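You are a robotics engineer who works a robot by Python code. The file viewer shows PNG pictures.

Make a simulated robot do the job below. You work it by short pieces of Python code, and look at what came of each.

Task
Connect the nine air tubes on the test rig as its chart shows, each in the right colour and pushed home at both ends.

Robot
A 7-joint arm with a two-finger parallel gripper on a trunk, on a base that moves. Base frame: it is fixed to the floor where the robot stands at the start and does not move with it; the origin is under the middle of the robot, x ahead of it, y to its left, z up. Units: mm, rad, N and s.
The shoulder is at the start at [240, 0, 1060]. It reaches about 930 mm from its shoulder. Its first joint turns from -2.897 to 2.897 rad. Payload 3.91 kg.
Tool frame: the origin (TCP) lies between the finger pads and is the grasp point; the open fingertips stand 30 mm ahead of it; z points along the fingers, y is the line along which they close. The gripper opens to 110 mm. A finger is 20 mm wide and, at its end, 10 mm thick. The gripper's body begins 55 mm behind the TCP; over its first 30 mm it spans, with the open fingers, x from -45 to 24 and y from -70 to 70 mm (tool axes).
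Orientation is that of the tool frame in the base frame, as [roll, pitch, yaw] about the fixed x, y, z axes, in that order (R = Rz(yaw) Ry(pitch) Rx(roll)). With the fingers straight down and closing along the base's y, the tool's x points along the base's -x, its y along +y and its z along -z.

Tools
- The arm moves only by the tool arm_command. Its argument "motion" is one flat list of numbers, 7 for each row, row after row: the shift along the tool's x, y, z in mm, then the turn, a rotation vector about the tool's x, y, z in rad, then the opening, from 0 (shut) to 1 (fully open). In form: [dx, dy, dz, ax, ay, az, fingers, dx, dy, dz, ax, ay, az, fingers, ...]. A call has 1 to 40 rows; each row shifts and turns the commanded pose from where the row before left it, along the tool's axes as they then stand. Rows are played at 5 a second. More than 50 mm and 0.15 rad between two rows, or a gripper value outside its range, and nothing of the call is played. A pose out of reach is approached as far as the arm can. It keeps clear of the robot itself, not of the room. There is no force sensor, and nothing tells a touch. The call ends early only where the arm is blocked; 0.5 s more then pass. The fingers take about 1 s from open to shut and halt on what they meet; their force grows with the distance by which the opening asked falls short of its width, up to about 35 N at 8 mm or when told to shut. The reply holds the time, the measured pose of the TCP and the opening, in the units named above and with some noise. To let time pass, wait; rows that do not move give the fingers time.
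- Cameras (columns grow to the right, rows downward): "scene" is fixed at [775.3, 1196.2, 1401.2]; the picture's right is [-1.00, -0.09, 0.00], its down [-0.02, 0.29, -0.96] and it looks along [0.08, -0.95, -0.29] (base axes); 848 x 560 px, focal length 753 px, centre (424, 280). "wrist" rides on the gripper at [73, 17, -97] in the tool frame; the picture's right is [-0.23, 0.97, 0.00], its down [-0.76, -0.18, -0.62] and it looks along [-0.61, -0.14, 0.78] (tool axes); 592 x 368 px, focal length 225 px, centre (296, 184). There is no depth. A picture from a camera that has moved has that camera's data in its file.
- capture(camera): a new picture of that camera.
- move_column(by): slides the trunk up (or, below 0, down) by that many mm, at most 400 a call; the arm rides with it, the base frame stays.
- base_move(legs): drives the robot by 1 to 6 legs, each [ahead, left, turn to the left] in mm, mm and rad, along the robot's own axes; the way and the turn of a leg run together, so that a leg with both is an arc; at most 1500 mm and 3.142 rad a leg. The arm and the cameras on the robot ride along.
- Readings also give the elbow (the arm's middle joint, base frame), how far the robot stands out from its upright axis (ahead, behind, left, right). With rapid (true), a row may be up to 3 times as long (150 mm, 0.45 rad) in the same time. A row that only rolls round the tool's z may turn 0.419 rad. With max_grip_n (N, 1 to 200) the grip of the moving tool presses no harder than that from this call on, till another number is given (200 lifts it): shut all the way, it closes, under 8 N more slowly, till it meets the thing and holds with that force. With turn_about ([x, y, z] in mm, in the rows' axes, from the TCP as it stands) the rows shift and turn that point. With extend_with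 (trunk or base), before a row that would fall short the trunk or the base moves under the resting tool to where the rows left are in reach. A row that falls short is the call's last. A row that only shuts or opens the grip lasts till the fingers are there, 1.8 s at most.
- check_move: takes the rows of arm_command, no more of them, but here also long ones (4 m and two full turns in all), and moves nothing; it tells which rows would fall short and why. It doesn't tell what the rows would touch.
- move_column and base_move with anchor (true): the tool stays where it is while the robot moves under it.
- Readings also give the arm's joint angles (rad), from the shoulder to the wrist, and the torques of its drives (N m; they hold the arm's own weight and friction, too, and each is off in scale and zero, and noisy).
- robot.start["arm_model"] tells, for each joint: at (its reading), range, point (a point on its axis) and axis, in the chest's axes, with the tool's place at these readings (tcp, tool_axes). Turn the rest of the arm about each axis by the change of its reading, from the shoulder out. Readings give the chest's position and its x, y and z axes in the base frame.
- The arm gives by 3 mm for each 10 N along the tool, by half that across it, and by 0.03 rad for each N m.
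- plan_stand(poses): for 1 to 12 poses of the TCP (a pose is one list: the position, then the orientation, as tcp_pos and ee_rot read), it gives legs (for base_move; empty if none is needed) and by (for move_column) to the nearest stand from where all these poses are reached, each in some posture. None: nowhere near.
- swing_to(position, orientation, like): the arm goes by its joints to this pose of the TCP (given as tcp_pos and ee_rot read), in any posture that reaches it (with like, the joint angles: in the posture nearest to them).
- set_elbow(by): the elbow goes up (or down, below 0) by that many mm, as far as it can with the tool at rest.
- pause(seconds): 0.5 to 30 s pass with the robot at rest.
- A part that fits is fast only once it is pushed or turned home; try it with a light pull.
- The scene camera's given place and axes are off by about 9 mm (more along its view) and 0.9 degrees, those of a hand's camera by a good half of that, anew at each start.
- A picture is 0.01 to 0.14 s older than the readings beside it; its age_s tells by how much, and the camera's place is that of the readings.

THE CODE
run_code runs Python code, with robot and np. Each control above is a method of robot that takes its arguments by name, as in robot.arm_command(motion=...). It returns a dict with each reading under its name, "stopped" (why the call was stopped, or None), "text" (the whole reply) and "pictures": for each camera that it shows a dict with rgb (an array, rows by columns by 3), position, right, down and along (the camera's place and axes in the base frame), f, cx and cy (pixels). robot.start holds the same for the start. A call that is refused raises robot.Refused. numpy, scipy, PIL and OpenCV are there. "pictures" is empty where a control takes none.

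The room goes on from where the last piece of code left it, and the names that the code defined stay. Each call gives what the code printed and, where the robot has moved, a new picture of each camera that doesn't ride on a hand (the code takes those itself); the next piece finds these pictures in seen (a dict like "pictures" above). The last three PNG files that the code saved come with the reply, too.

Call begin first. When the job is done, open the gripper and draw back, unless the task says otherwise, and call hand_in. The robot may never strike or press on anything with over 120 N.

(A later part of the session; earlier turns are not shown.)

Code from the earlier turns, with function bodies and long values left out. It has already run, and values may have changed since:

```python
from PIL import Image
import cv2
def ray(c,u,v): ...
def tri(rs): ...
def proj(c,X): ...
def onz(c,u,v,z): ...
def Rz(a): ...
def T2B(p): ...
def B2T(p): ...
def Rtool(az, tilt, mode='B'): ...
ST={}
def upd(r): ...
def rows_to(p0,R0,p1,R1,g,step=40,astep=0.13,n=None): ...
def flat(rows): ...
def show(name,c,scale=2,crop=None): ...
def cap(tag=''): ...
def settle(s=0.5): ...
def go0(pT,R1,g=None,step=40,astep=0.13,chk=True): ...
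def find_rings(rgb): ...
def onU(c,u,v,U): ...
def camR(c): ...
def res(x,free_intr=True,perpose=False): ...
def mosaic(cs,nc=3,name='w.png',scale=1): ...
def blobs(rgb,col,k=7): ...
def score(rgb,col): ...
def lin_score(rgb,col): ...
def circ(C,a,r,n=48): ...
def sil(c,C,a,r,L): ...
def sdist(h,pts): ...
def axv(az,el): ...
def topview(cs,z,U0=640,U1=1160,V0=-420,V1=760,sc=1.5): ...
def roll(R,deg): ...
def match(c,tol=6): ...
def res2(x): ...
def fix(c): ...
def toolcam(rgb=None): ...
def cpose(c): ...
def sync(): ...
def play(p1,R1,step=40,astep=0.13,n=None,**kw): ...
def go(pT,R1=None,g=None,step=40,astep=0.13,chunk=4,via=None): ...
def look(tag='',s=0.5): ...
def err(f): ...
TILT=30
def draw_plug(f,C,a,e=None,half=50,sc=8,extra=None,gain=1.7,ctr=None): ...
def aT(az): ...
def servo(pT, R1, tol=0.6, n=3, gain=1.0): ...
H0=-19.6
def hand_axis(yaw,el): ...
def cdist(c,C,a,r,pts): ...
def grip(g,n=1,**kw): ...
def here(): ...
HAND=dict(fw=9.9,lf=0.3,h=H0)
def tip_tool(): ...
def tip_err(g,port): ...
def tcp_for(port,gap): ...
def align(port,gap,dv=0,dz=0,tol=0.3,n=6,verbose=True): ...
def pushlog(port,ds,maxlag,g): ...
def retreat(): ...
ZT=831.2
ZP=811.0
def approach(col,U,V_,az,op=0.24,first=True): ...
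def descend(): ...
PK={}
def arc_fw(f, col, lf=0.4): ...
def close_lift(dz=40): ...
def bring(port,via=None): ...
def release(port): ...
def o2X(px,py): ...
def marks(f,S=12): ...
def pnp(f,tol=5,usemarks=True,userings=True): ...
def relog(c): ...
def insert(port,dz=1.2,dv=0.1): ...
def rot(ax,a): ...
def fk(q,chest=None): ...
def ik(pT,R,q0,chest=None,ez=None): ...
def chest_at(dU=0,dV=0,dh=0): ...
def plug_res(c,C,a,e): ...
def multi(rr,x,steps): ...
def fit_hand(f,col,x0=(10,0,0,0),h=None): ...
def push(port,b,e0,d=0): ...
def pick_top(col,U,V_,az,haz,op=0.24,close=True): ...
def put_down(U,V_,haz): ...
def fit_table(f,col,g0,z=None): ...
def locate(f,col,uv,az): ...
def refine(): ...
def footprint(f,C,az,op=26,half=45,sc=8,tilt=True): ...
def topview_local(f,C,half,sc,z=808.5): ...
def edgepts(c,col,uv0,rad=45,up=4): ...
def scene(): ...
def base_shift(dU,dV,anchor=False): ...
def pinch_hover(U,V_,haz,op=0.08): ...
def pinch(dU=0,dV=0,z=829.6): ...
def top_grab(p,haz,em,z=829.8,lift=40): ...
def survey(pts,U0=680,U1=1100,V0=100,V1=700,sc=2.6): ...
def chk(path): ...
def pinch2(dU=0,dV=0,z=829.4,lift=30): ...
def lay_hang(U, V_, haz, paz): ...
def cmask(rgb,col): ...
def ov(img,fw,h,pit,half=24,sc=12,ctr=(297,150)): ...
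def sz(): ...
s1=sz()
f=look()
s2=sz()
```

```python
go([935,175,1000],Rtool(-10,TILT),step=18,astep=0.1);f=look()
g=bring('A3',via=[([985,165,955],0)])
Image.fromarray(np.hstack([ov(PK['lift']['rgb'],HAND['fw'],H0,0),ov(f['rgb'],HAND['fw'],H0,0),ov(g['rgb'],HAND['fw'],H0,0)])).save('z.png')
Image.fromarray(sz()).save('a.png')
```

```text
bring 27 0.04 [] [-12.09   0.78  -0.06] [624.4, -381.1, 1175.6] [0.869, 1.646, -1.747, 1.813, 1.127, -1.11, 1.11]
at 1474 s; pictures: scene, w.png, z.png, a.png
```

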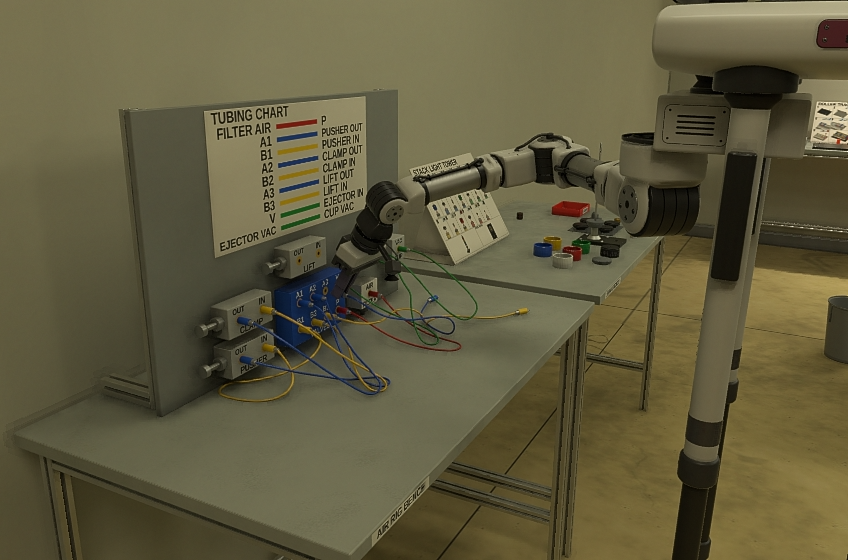

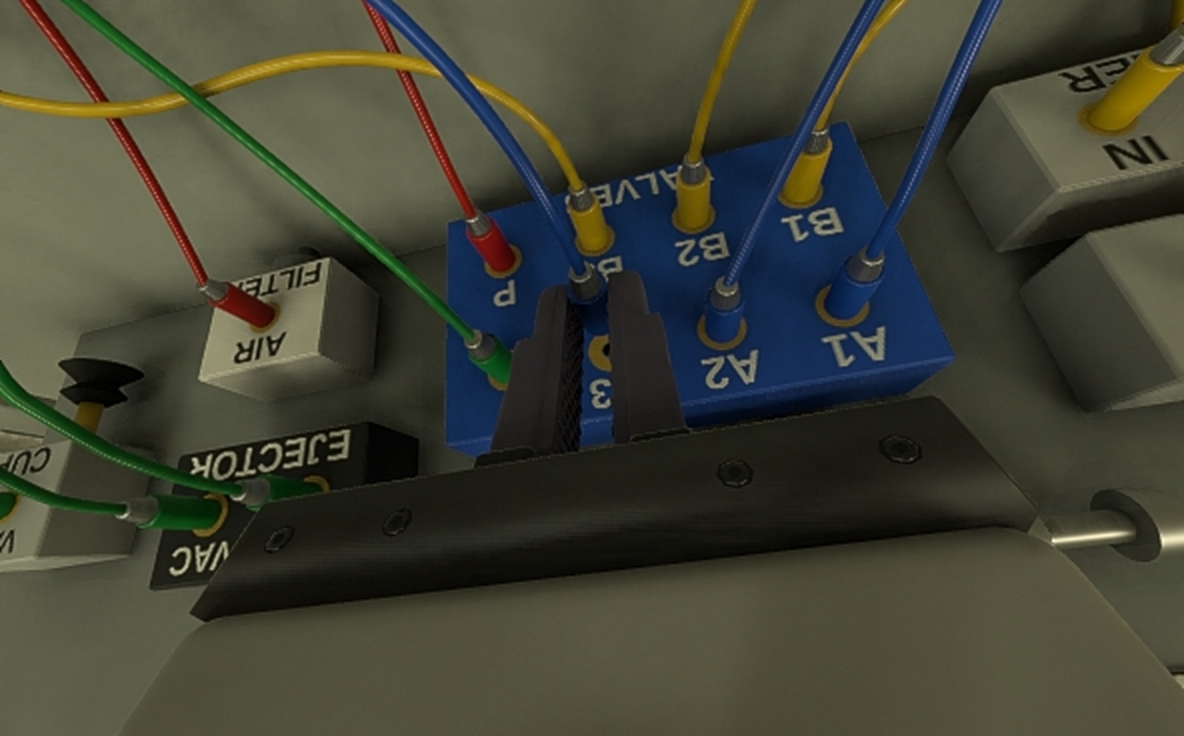

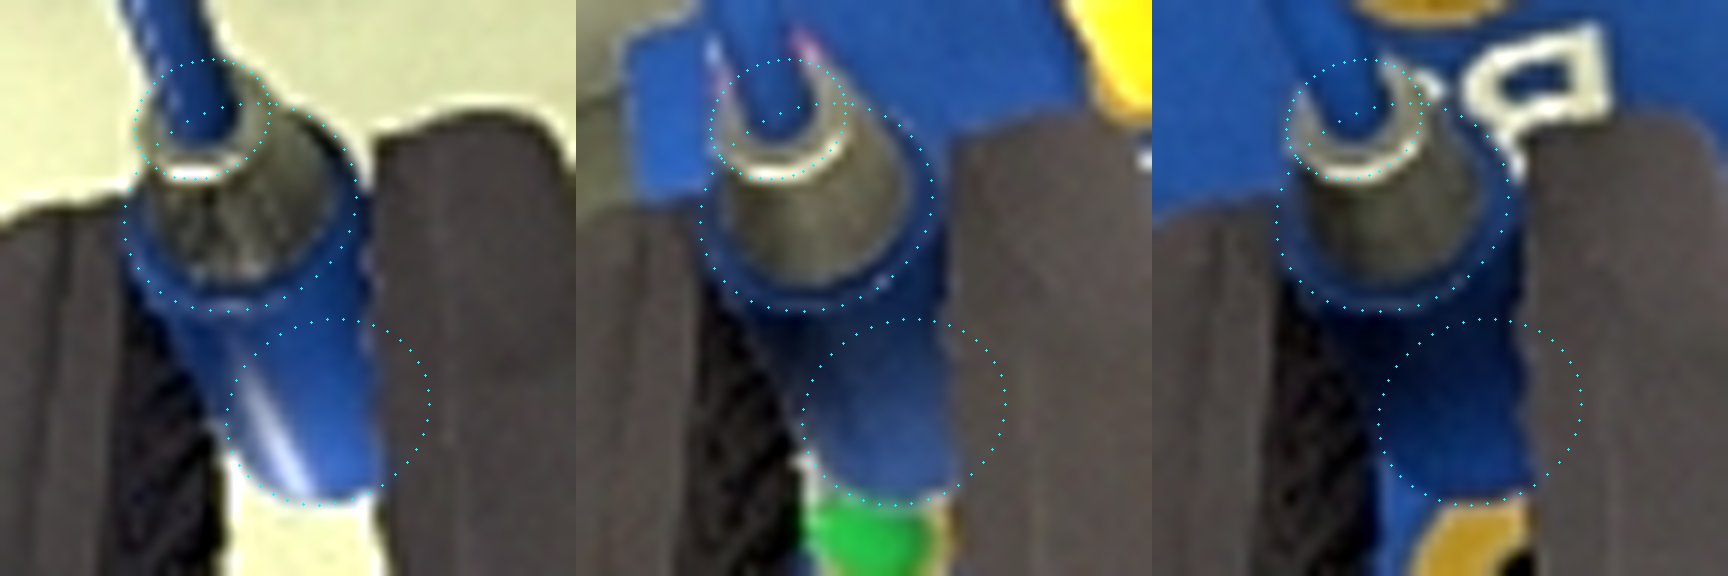

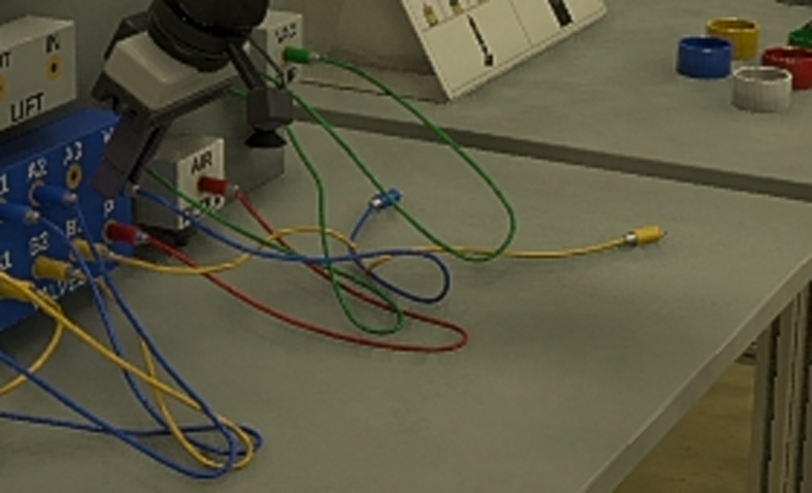

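```python
insert('A3',dz=1.5); release('A3')
go([950,120,1060],Rtool(0,10),g=0.24)
fs=survey([[950,60,1070],[960,-130,1060],[860,-150,1020]],U0=740,U1=1130,V0=-300,V1=220,sc=2.5)
show('w.png',fs[1])
```

```text
start [-2.7  -0.09  1.39] 28
 depth/lag -1.3/0.6 0.9/0.4 2.1/1.2 3.0/2.3 4.3/3.0 5.3/4.0 6.4/4.9 8.9/4.4 10.2/5.1 10.3/7.0 [10.28  0.04  1.33]
 pull [10.11  0.04  1.55] [ 0.0023 -0.0088  0.003 ]
 reseat [10.22  0.05  1.42]
at 1500 s; pictures: scene, z.png, top.png, w.png
```

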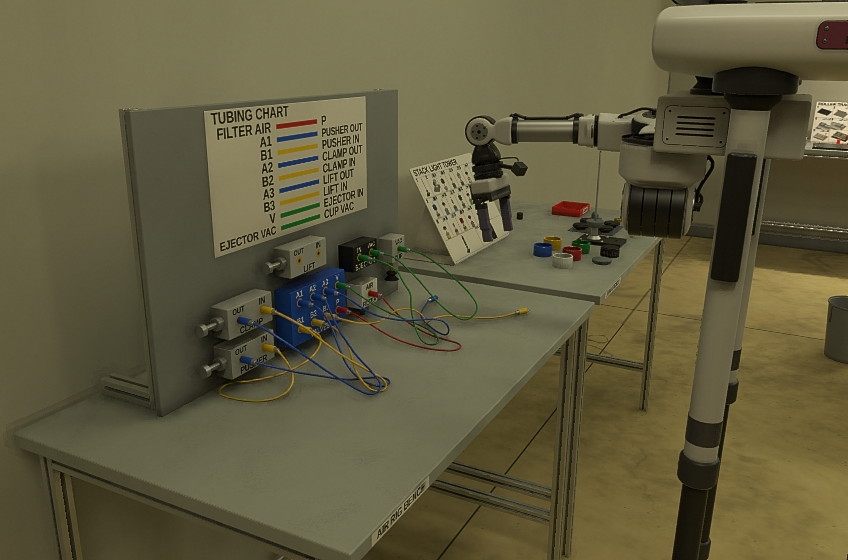

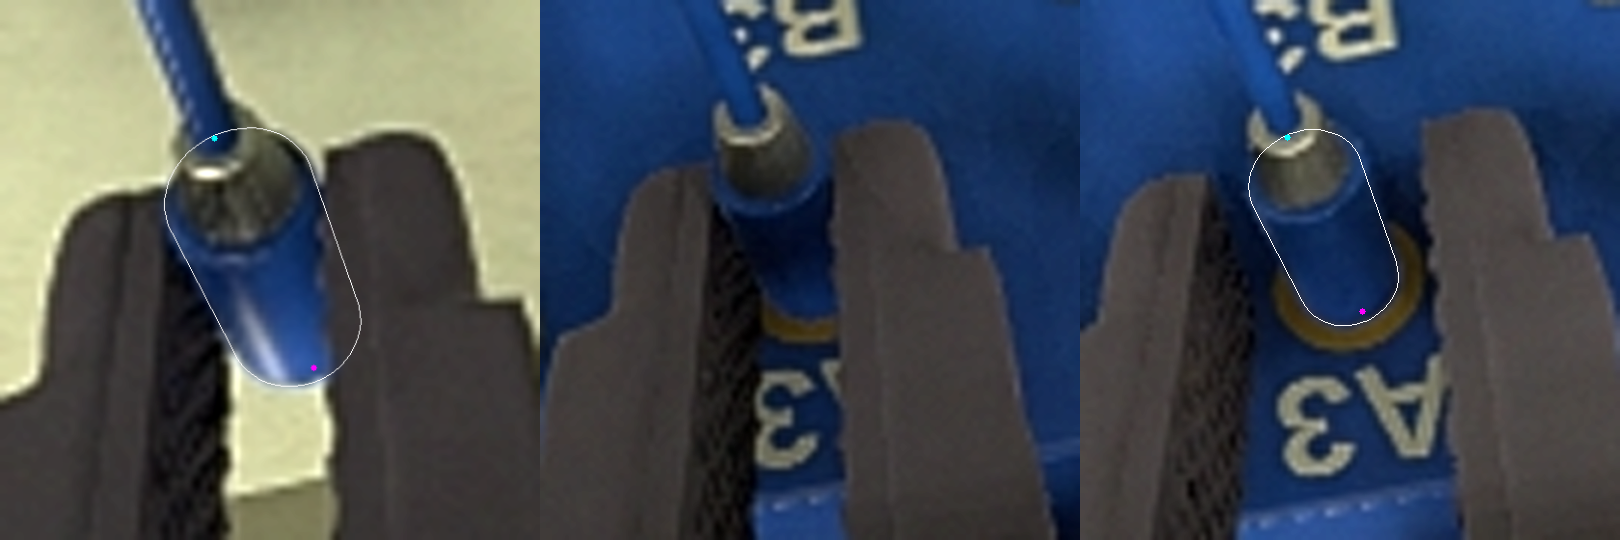

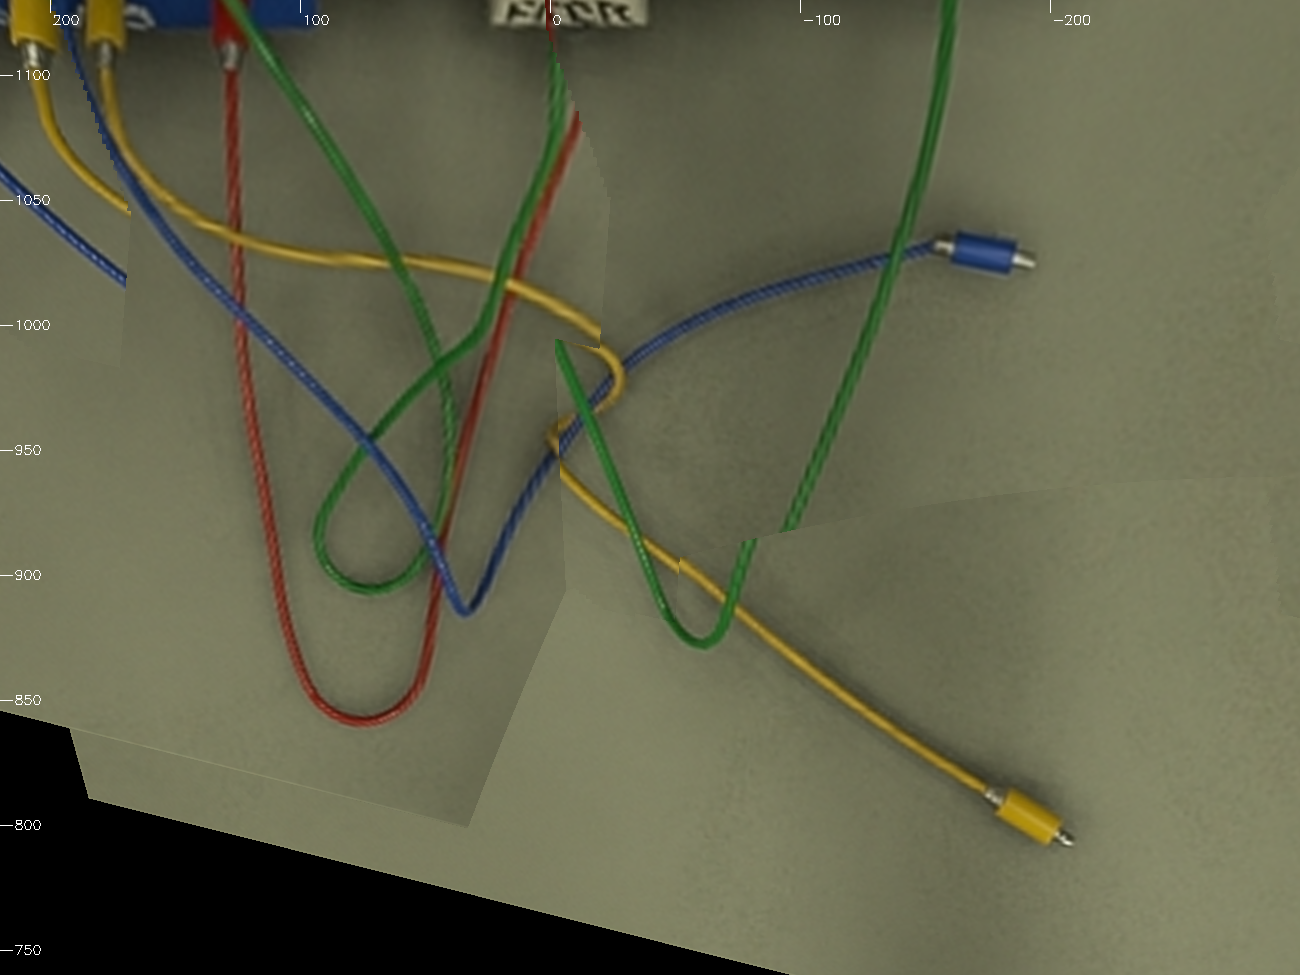

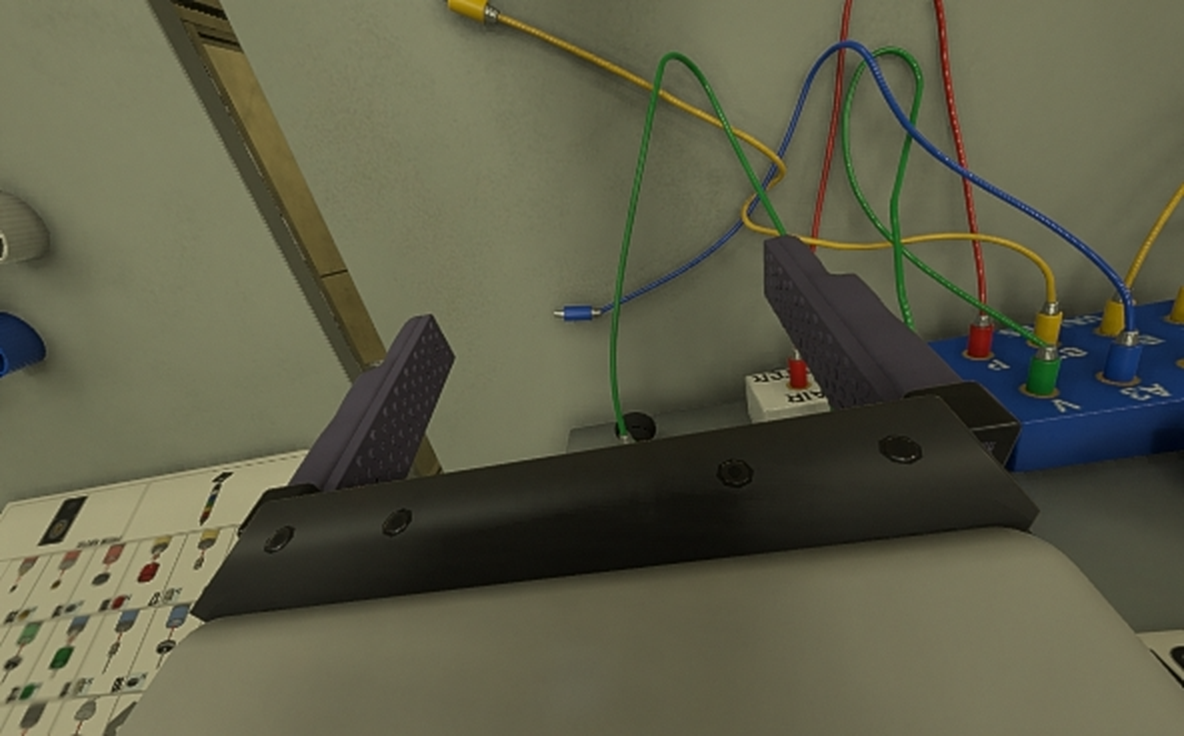

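```python
print('poster corner',B2T(onz(fs[1],155,226,805.5)).round(), B2T(onz(fs[1],1,252,805.5)).round())
x=locate(fs[1],'b',(289,157),-100)
go([900,-170,1020],Rtool(30,10),g=0.24)
path=[([950,-215,930],Rtool(72,TILT)),([1025,-186,880],Rtool(72,TILT)),([1025,-184,829],Rtool(72,TILT))]
print(chk(path))
q=np.array(ST['r']['joint angles'])
for p,R in path:
    q,e,pts=ik(p,R,q);print(q.round(2),round(e,1),[B2T(a).round().tolist() for a in pts[3:]])
```

```text
poster corner [1122. -496.  806.] [1118. -921.  806.]
b [1028.8 -173.4 -100.8    0. ] 0.96
every row is in reach
[ 1.36  1.51 -1.61  1.1   2.06 -1.48 -1.53] 0.0 [[577.0, -195.0, 1130.0], [681.0, -256.0, 1122.0], [918.0, -313.0, 1107.0], [929.0, -279.0, 1047.0]]
[ 1.08  1.53 -1.84  0.79  2.27 -1.37 -1.66] 0.0 [[664.0, -151.0, 1130.0], [764.0, -217.0, 1111.0], [993.0, -284.0, 1057.0], [1004.0, -250.0, 997.0]]
[ 1.01  1.54 -2.1   0.72  2.51 -1.27 -1.78] 0.0 [[682.0, -137.0, 1122.0], [778.0, -206.0, 1094.0], [993.0, -282.0, 1006.0], [1004.0, -248.0, 946.0]]
at 1502 s; pictures: scene
```

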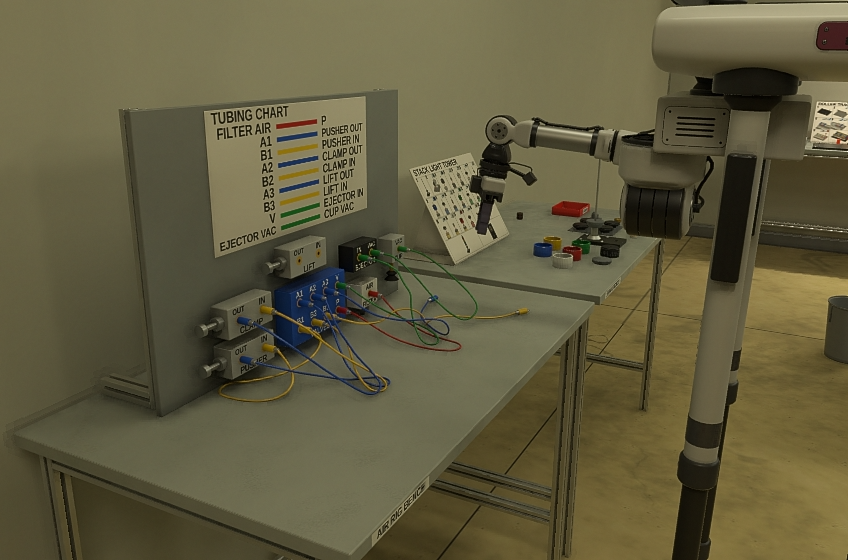

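```python
go([880,-100,1030],Rtool(30,10))
base_shift(10,-100)
go([950,-225,950],Rtool(72,TILT))
go([1000,-205,890],Rtool(72,TILT),step=15)
f=look();x,e,q=fit_table(f,'b',[1028.8,-173.4,79]);print(x,q,err(f),ST['r']['joint angles'],ST['r']['elbow'])
show('w.png',f)
Image.fromarray(np.hstack([draw_plug(f,T2B([x[0],x[1],ZP]),axv(x[2],0),e,half=50,sc=6)])).save('z.png')
```

```text
base [229.  43.   0.] -0.387 [ 890. -201. 1030.] [347.3, -486.5, 1192.9] [1.571, 1.672, -1.431, 1.902, 1.74, -1.497, -0.159]
[1027.00358426 -175.66651139   79.77112508    0.        ] 0.810126582278481 (array([-0.13,  0.66,  0.92]), array([ 0.0036, -0.0023,  0.0029])) [1.292, 1.318, -1.468, 1.323, 1.796, -1.429, -1.25] [447.2, -498.0, 1067.2]
at 1511 s; pictures: scene, w.png, z.png
```

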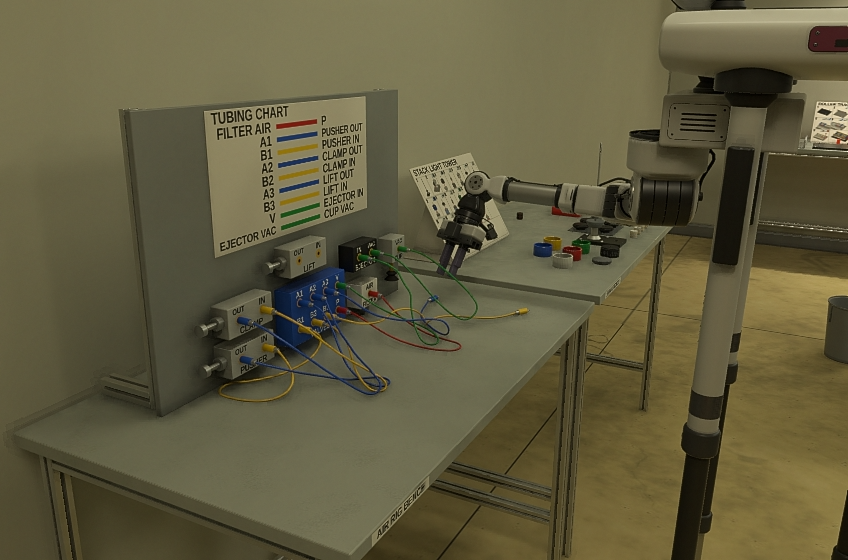

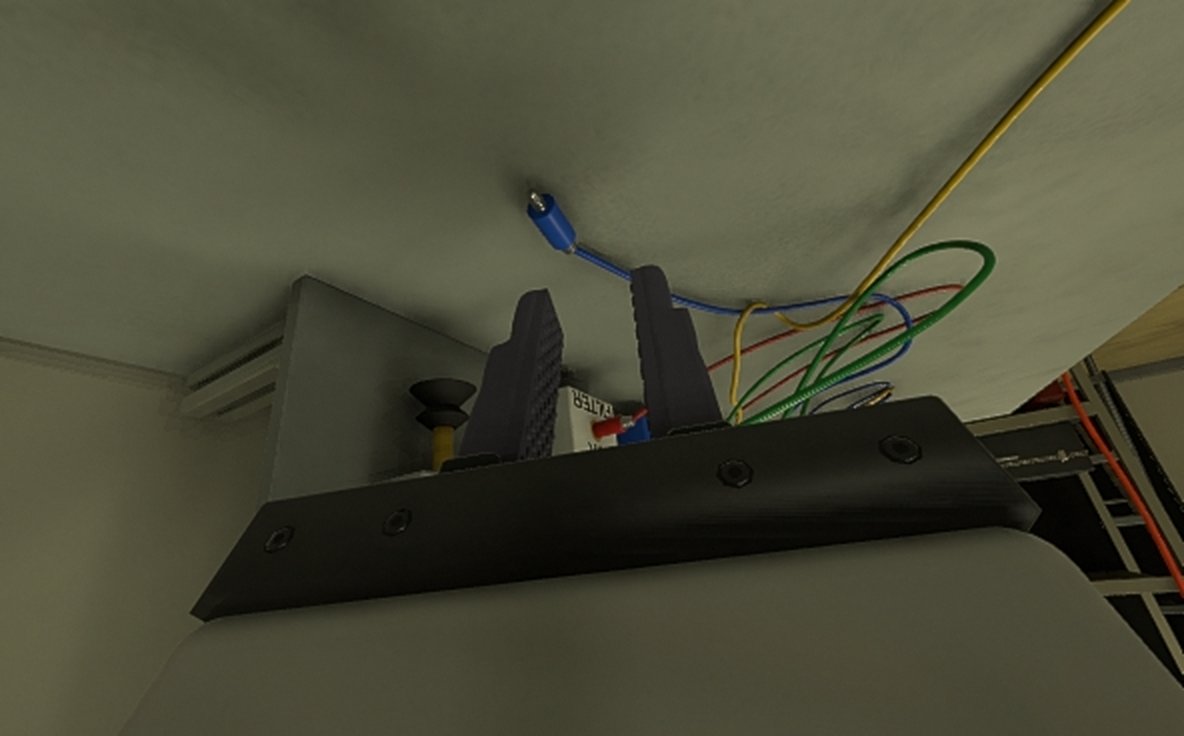

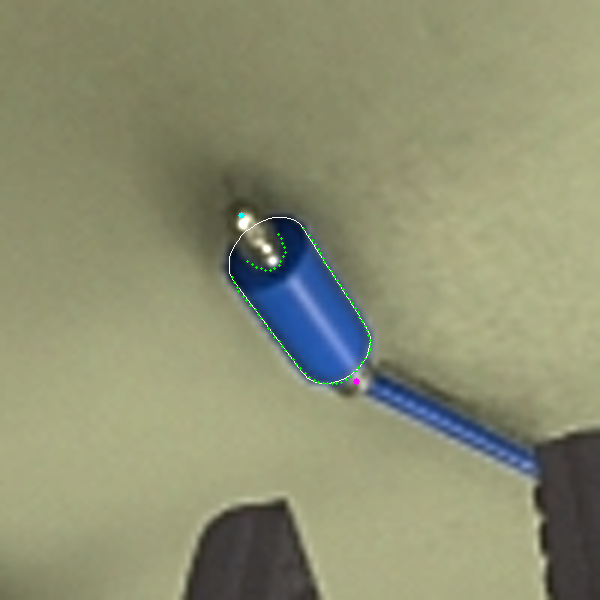

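```python
upd(robot.set_elbow(by=70));settle()
C=np.r_[x[:2],0];t=C-7*aT(73)
go([t[0]-4,t[1]-10,862],Rtool(73,TILT),step=10);f=look();em=err(f)[0];x2,e,q=fit_table(f,'b',x);print(x2,q,em)
C=np.r_[(x[:2]+x2[:2])/2,0];t=C-7*aT(73)
go(np.r_[t[:2],840]-em,step=8);go(np.r_[t[:2],ZT]-em,step=5);f=look();print(err(f),ZT)
xh,e,q,Ch,ah=fit_hand(f,'b',x0=(6,0,6,0));print(xh,q)
Image.fromarray(draw_plug(toolcam(f['rgb']),Ch,ah,e,half=50,sc=6,ctr=(297,153))).save('z.png');show('w.png',f)
```

```text
[1028.76269377 -174.34734719   79.68109538    0.        ] 0.7816091954022989 [1.38 2.74 1.04]
(array([0.23, 0.27, 0.64]), array([ 0.0019, -0.0015,  0.0029])) 831.2
[ 5.62021861 -0.03187411  6.74140917  0.        ] 0.8111111111111111
at 1516 s; pictures: scene, z.png, w.png
```

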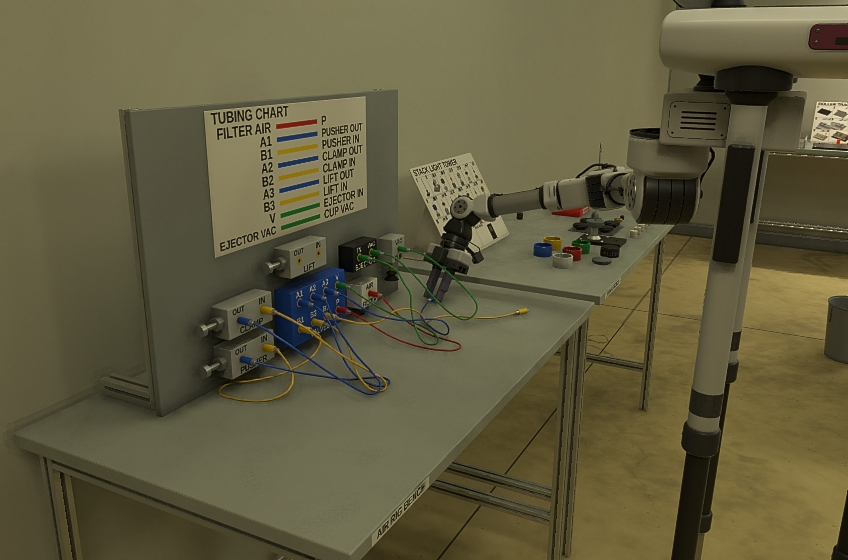

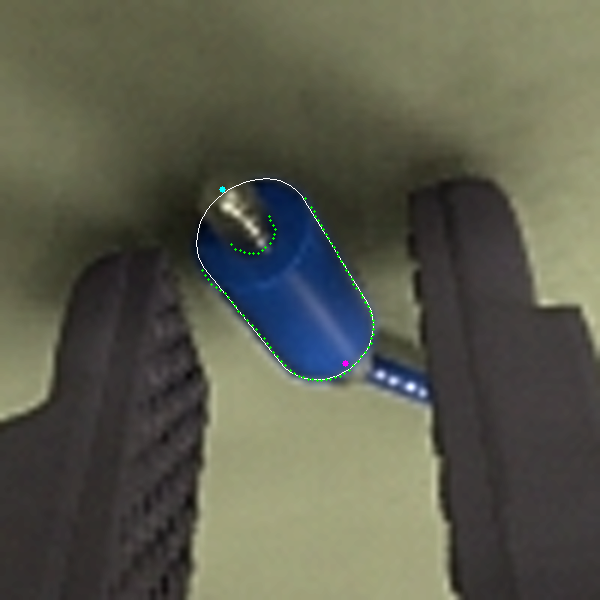

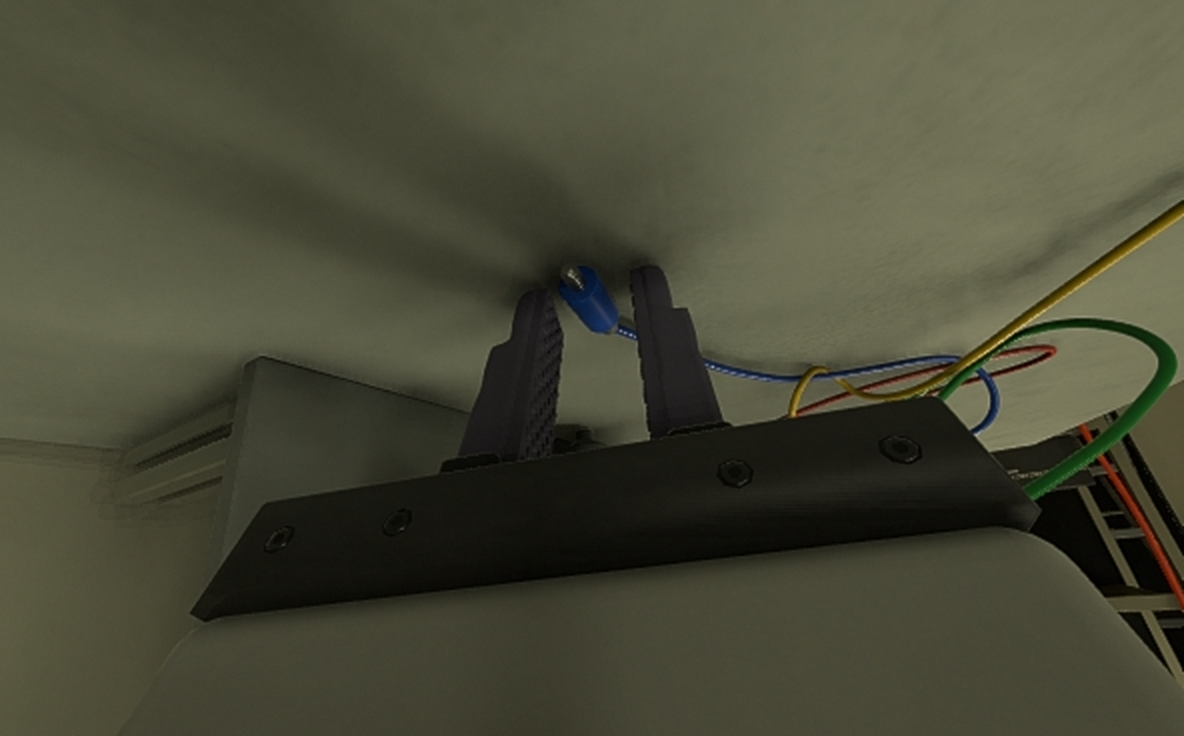

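```python
grip(0.14);grip(0.0,max_grip_n=10);grip(0.0,max_grip_n=200);settle();print(ST['r']['opening'])
go(here()+[-5,-4,8],step=8)
go([960,-212,842],Rtool(73,TILT),step=12)
go([888,-222,842],Rtool(70,TILT),step=12);f=look();show('a.png',f);ez=err(f)[0][2]
go([888,-220,ZT+0.3-ez],step=5);settle();grip(0.16);grip(0.24,2);go(here()+[0,-15,60],step=15)
go([880,-170,1020],Rtool(20,5))
fs=survey([[940,-100,1060],[860,-160,1020]],U0=740,U1=1100,V0=-300,V1=200,sc=2.5)
```

```text
11.6
at 1536 s; pictures: scene, a.png, top.png
```

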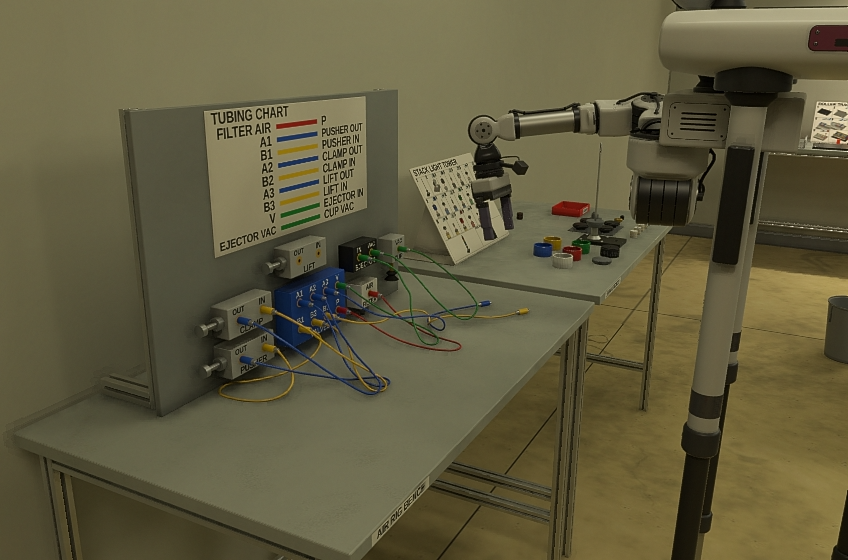

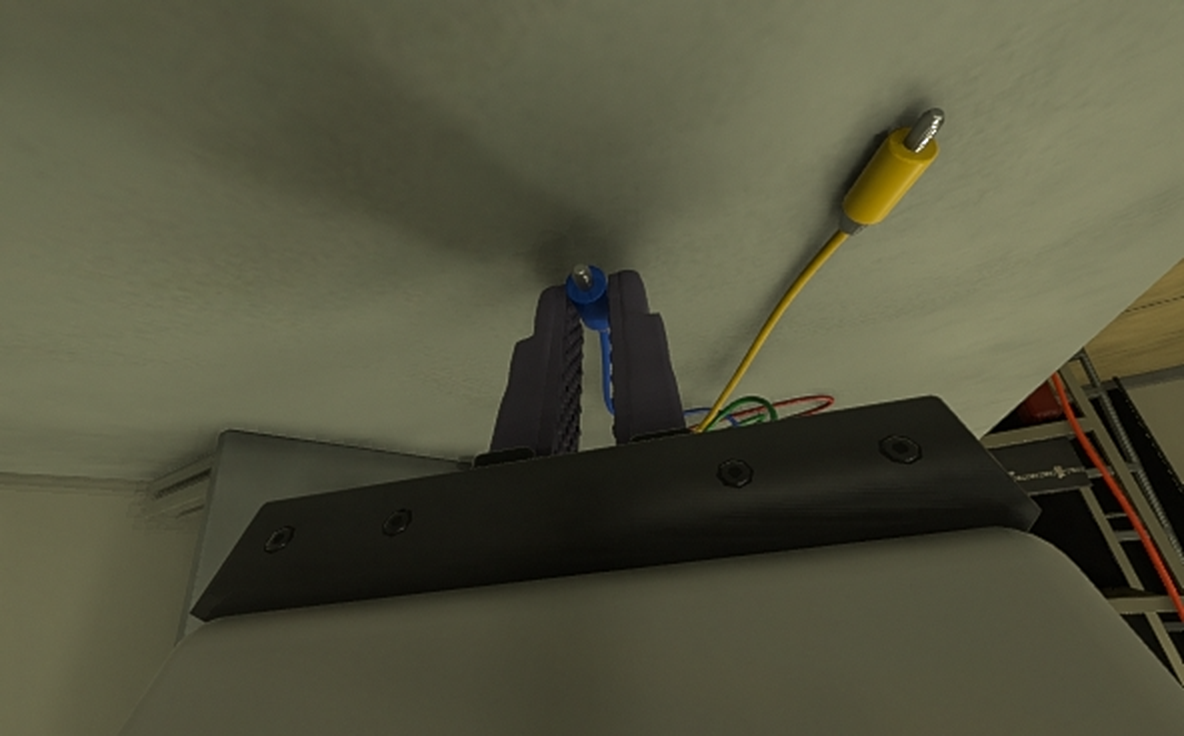

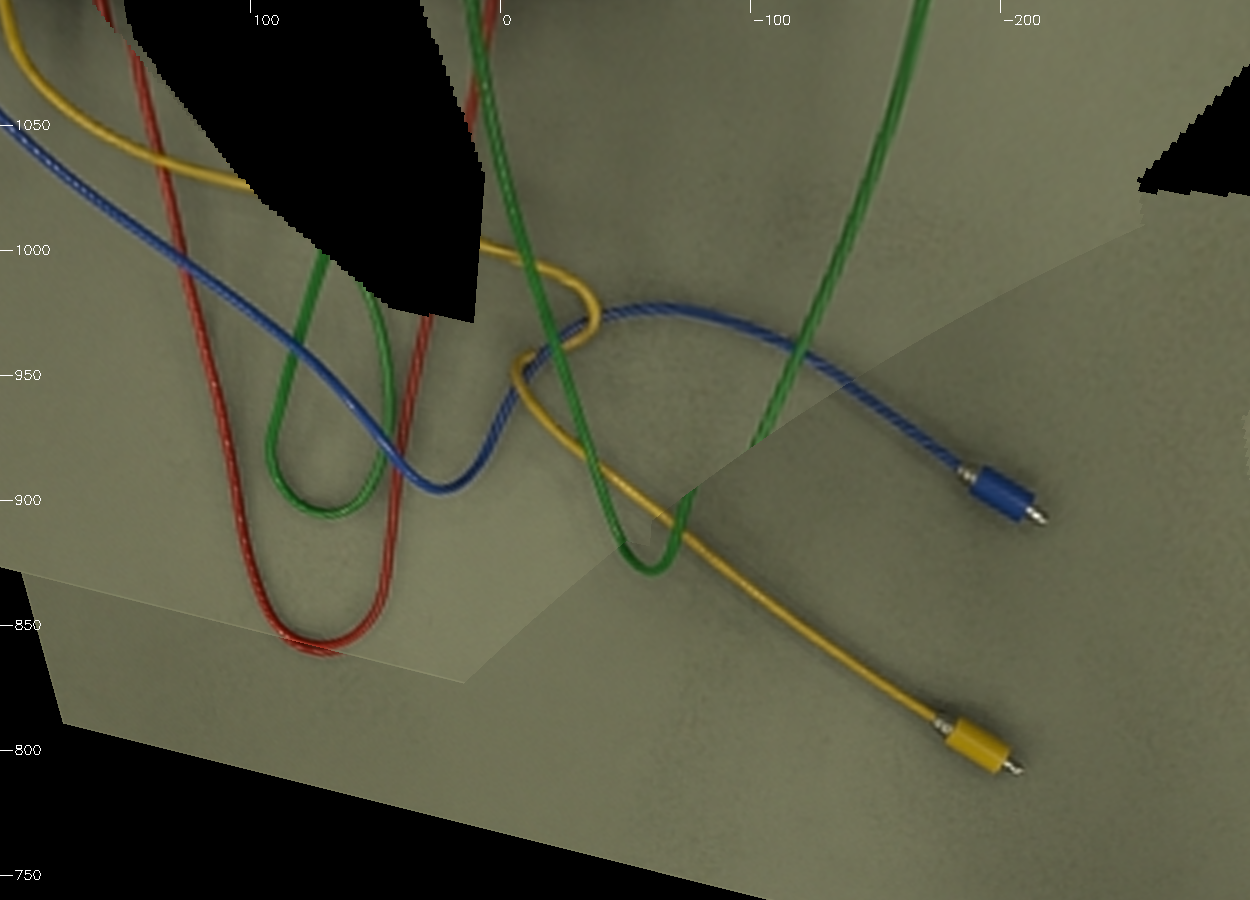

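```python
go([850,-200,1020],Rtool(-20,0),g=0.24)
base_shift(-10,115)
go([820,-170,950],Rtool(-70,15))
print(chk([([808,-180,900],Rtool(-121,TILT)),([808,-180,828],Rtool(-121,TILT)),([745,-110,850],Rtool(-121,TILT)),([740,-40,880],Rtool(-115,TILT)),([800,50,990],Rtool(-80,TILT))]))
approach('y',802,-191,-121); descend(); refine()
```

```text
base [222. 159.   0.] -0.389 [ 840.  -84. 1022.] [383.3, -363.7, 1256.3] [1.592, 1.861, -1.574, 1.967, 1.84, -1.461, 0.726]
every row is in reach
 hover [ 802.1 -189.6 -122.2    0. ] 0.77 [1.435, 1.773, -1.993, 1.871, 1.349, -1.548, 2.576] [427.7, -383.9, 1215.1]
 low [ 803.7 -189.1 -122.8    0. ] 0.68 [ 0.27 -0.24 -0.39]
 near [ 8.83 -0.89  0.71  0.  ] 0.76 [1.22 0.6  0.86]
 near [7.29 0.96 0.82 0.  ] 0.76 [ 0.03 -0.12 -0.09]
 down [6.51 1.21 0.88 0.  ] 0.76 (array([ 0.48, -0.08,  3.14]), array([ 0.0002, -0.0037,  0.0032]))
at 1551 s; pictures: scene, z.png, w.png
```

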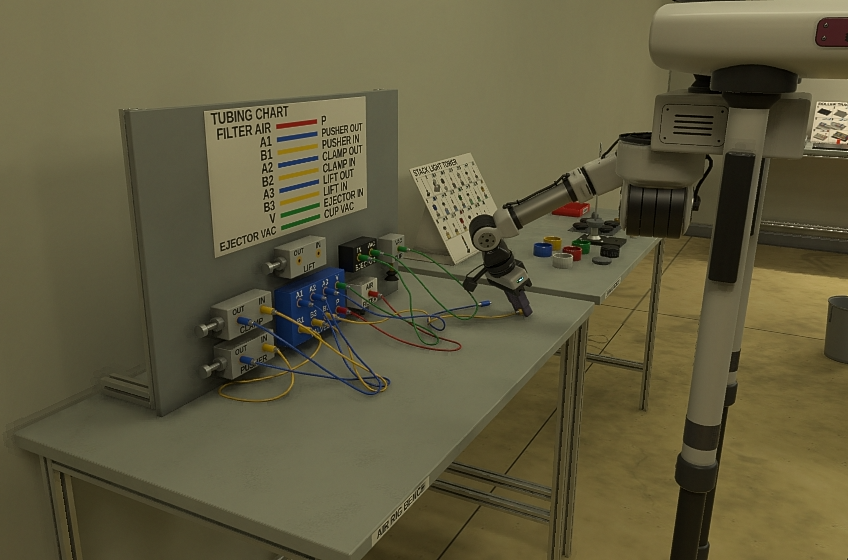

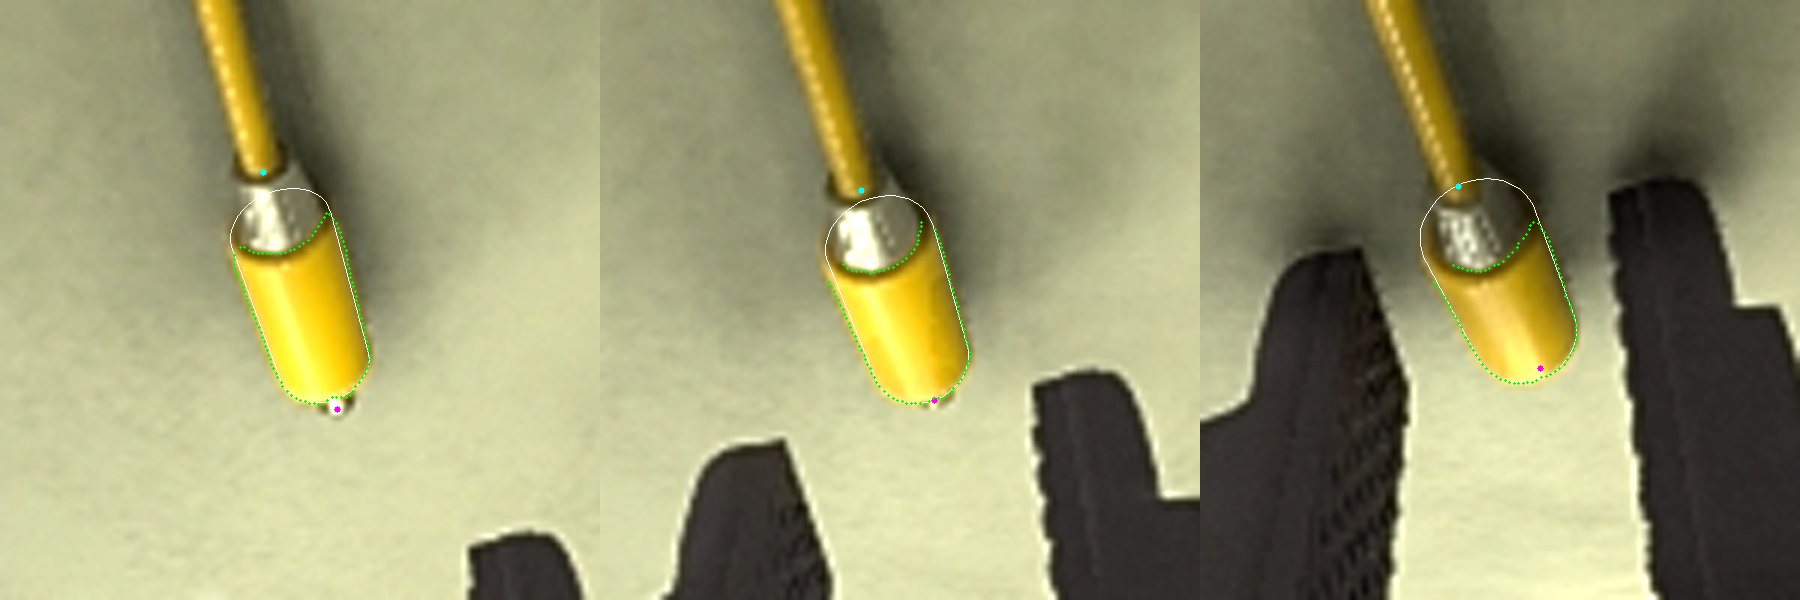

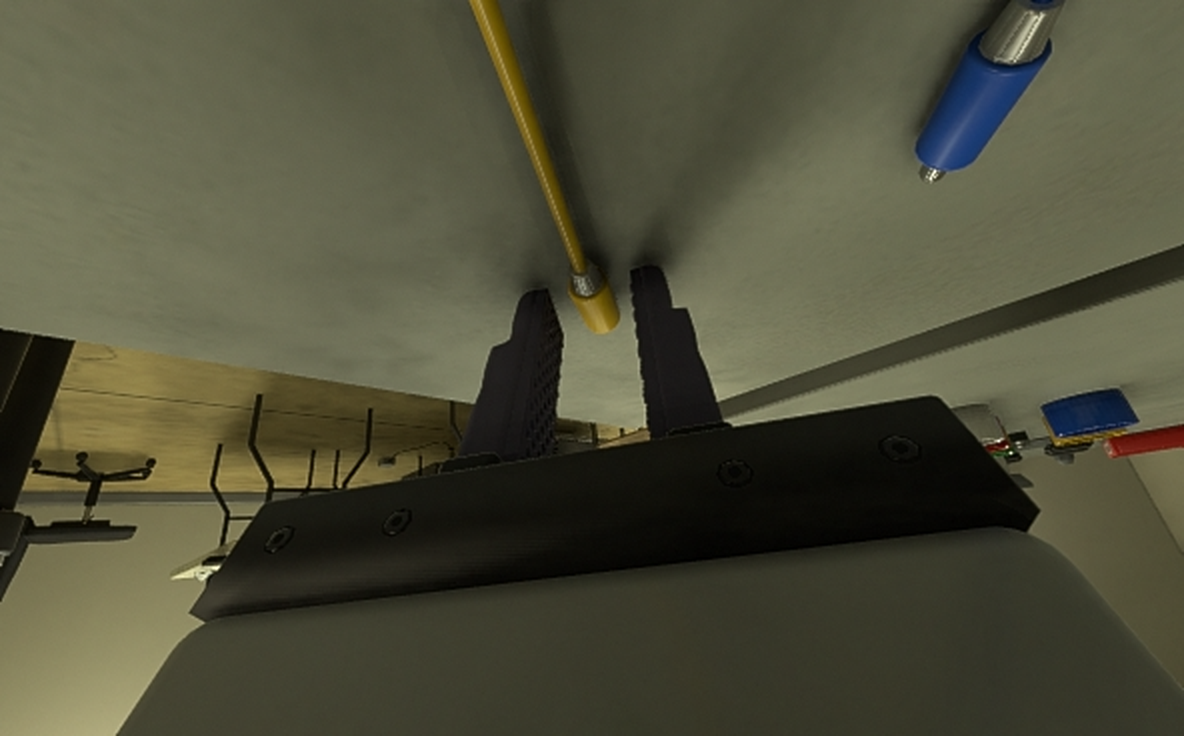

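```python
PK['xh']=PK['xh']-[0.05,0,0,0];refine()
close_lift(22)
print(PK['xh'],HAND)
go([760,-135,852],Rtool(-122,TILT),step=12,astep=0.08)
go([735,-60,862],Rtool(-120,TILT),step=12,astep=0.08)
f=look();print(arc_fw(f,'y'));show('w.png',f);Image.fromarray(cv2.resize(scene()['rgb'][240:400,320:600],None,fx=4.5,fy=4.5,interpolation=cv2.INTER_CUBIC)).save('a.png')
```

```text
refine [ 7.19 -0.06  1.04  0.  ] 0.76
 arc 7.24 8.07 8.12 opening 11.3
[ 7.19296841 -0.06134957  1.03785682  0.        ] {'fw': np.float64(8.120584470988833), 'lf': 0.15, 'h': -19.6}
6.066582068584786
at 1563 s; pictures: scene, z.png, w.png, a.png
```

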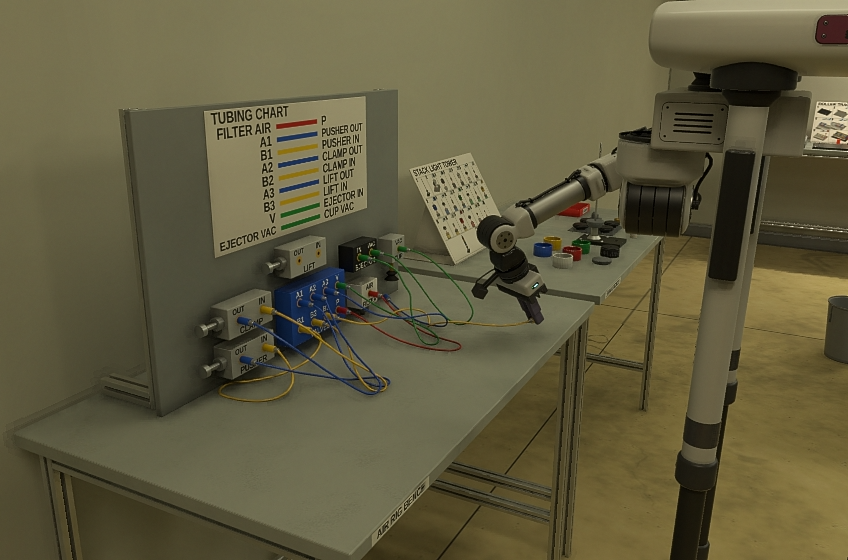

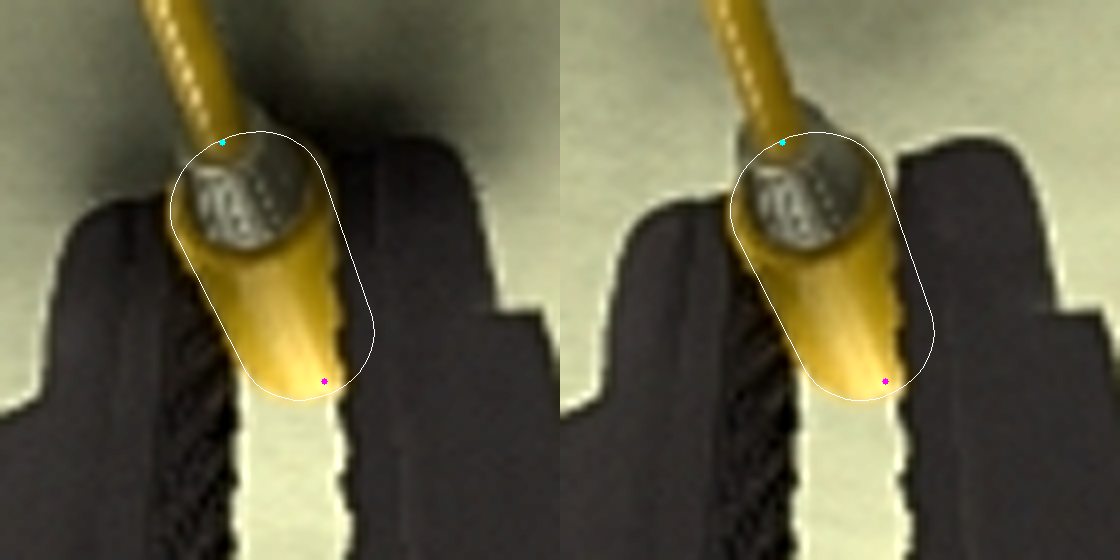

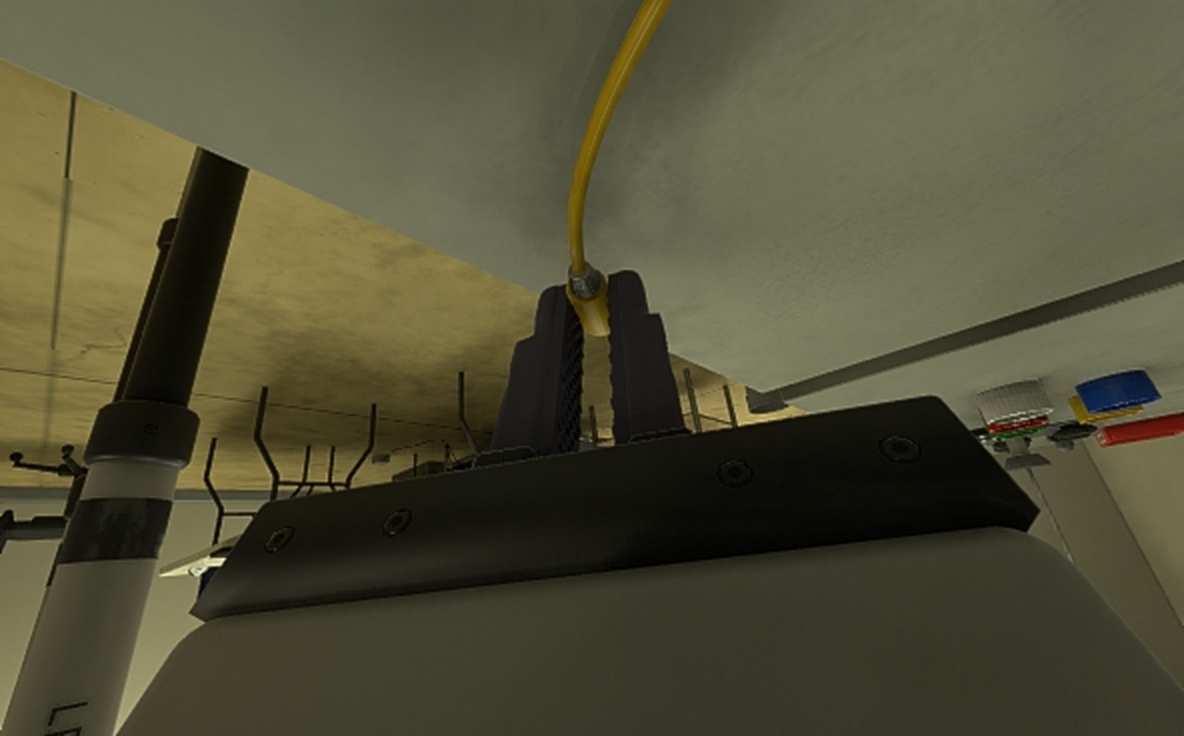

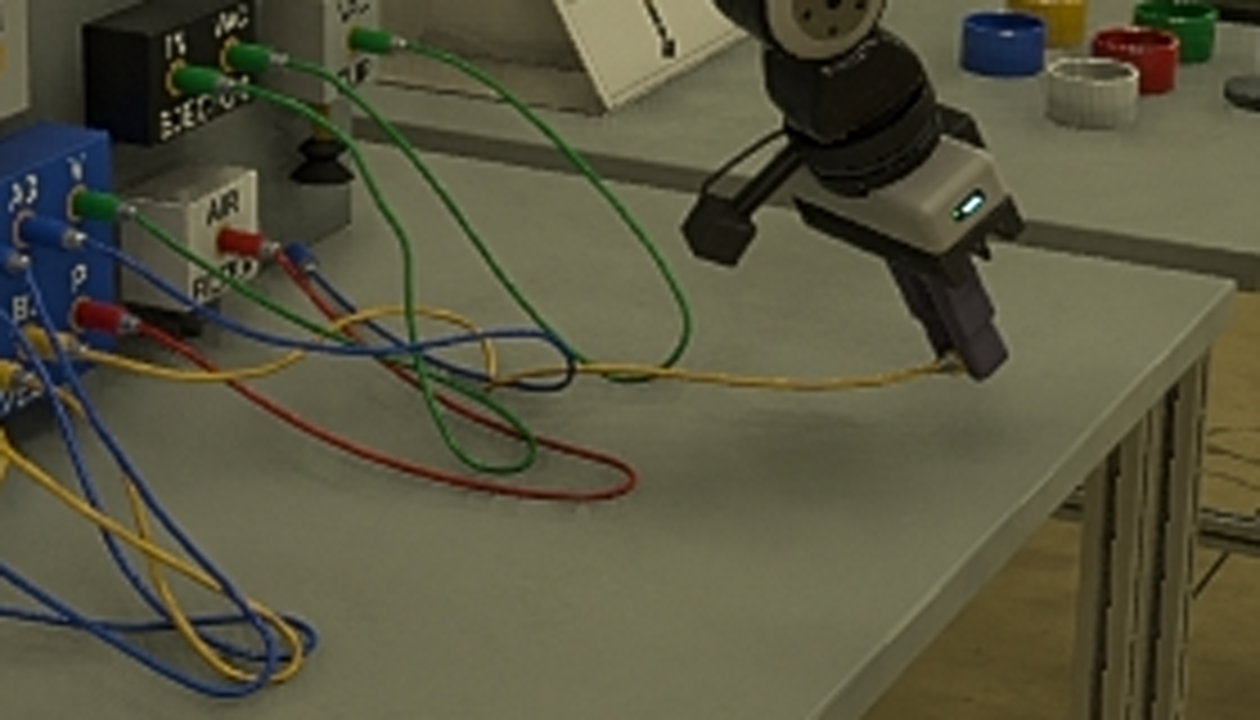

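```python
go([790,-10,970],Rtool(-100,TILT),step=15,astep=0.1);settle();s1=sz()
go([860,80,1030],Rtool(-55,TILT),step=15,astep=0.1);settle();s2=sz()
go([925,150,1035],Rtool(-15,TILT),step=15,astep=0.1);f=look();s3=sz()
show('w.png',f);Image.fromarray(np.vstack([np.hstack([s1,s2]),np.hstack([s3,s3*0])])).save('a.png')
Image.fromarray(np.hstack([ov(PK['lift']['rgb'],7.7,H0,0),ov(f['rgb'],7.7,H0,0)])).save('z.png')
```

```text
at 1573 s; pictures: scene, w.png, a.png, z.png
```

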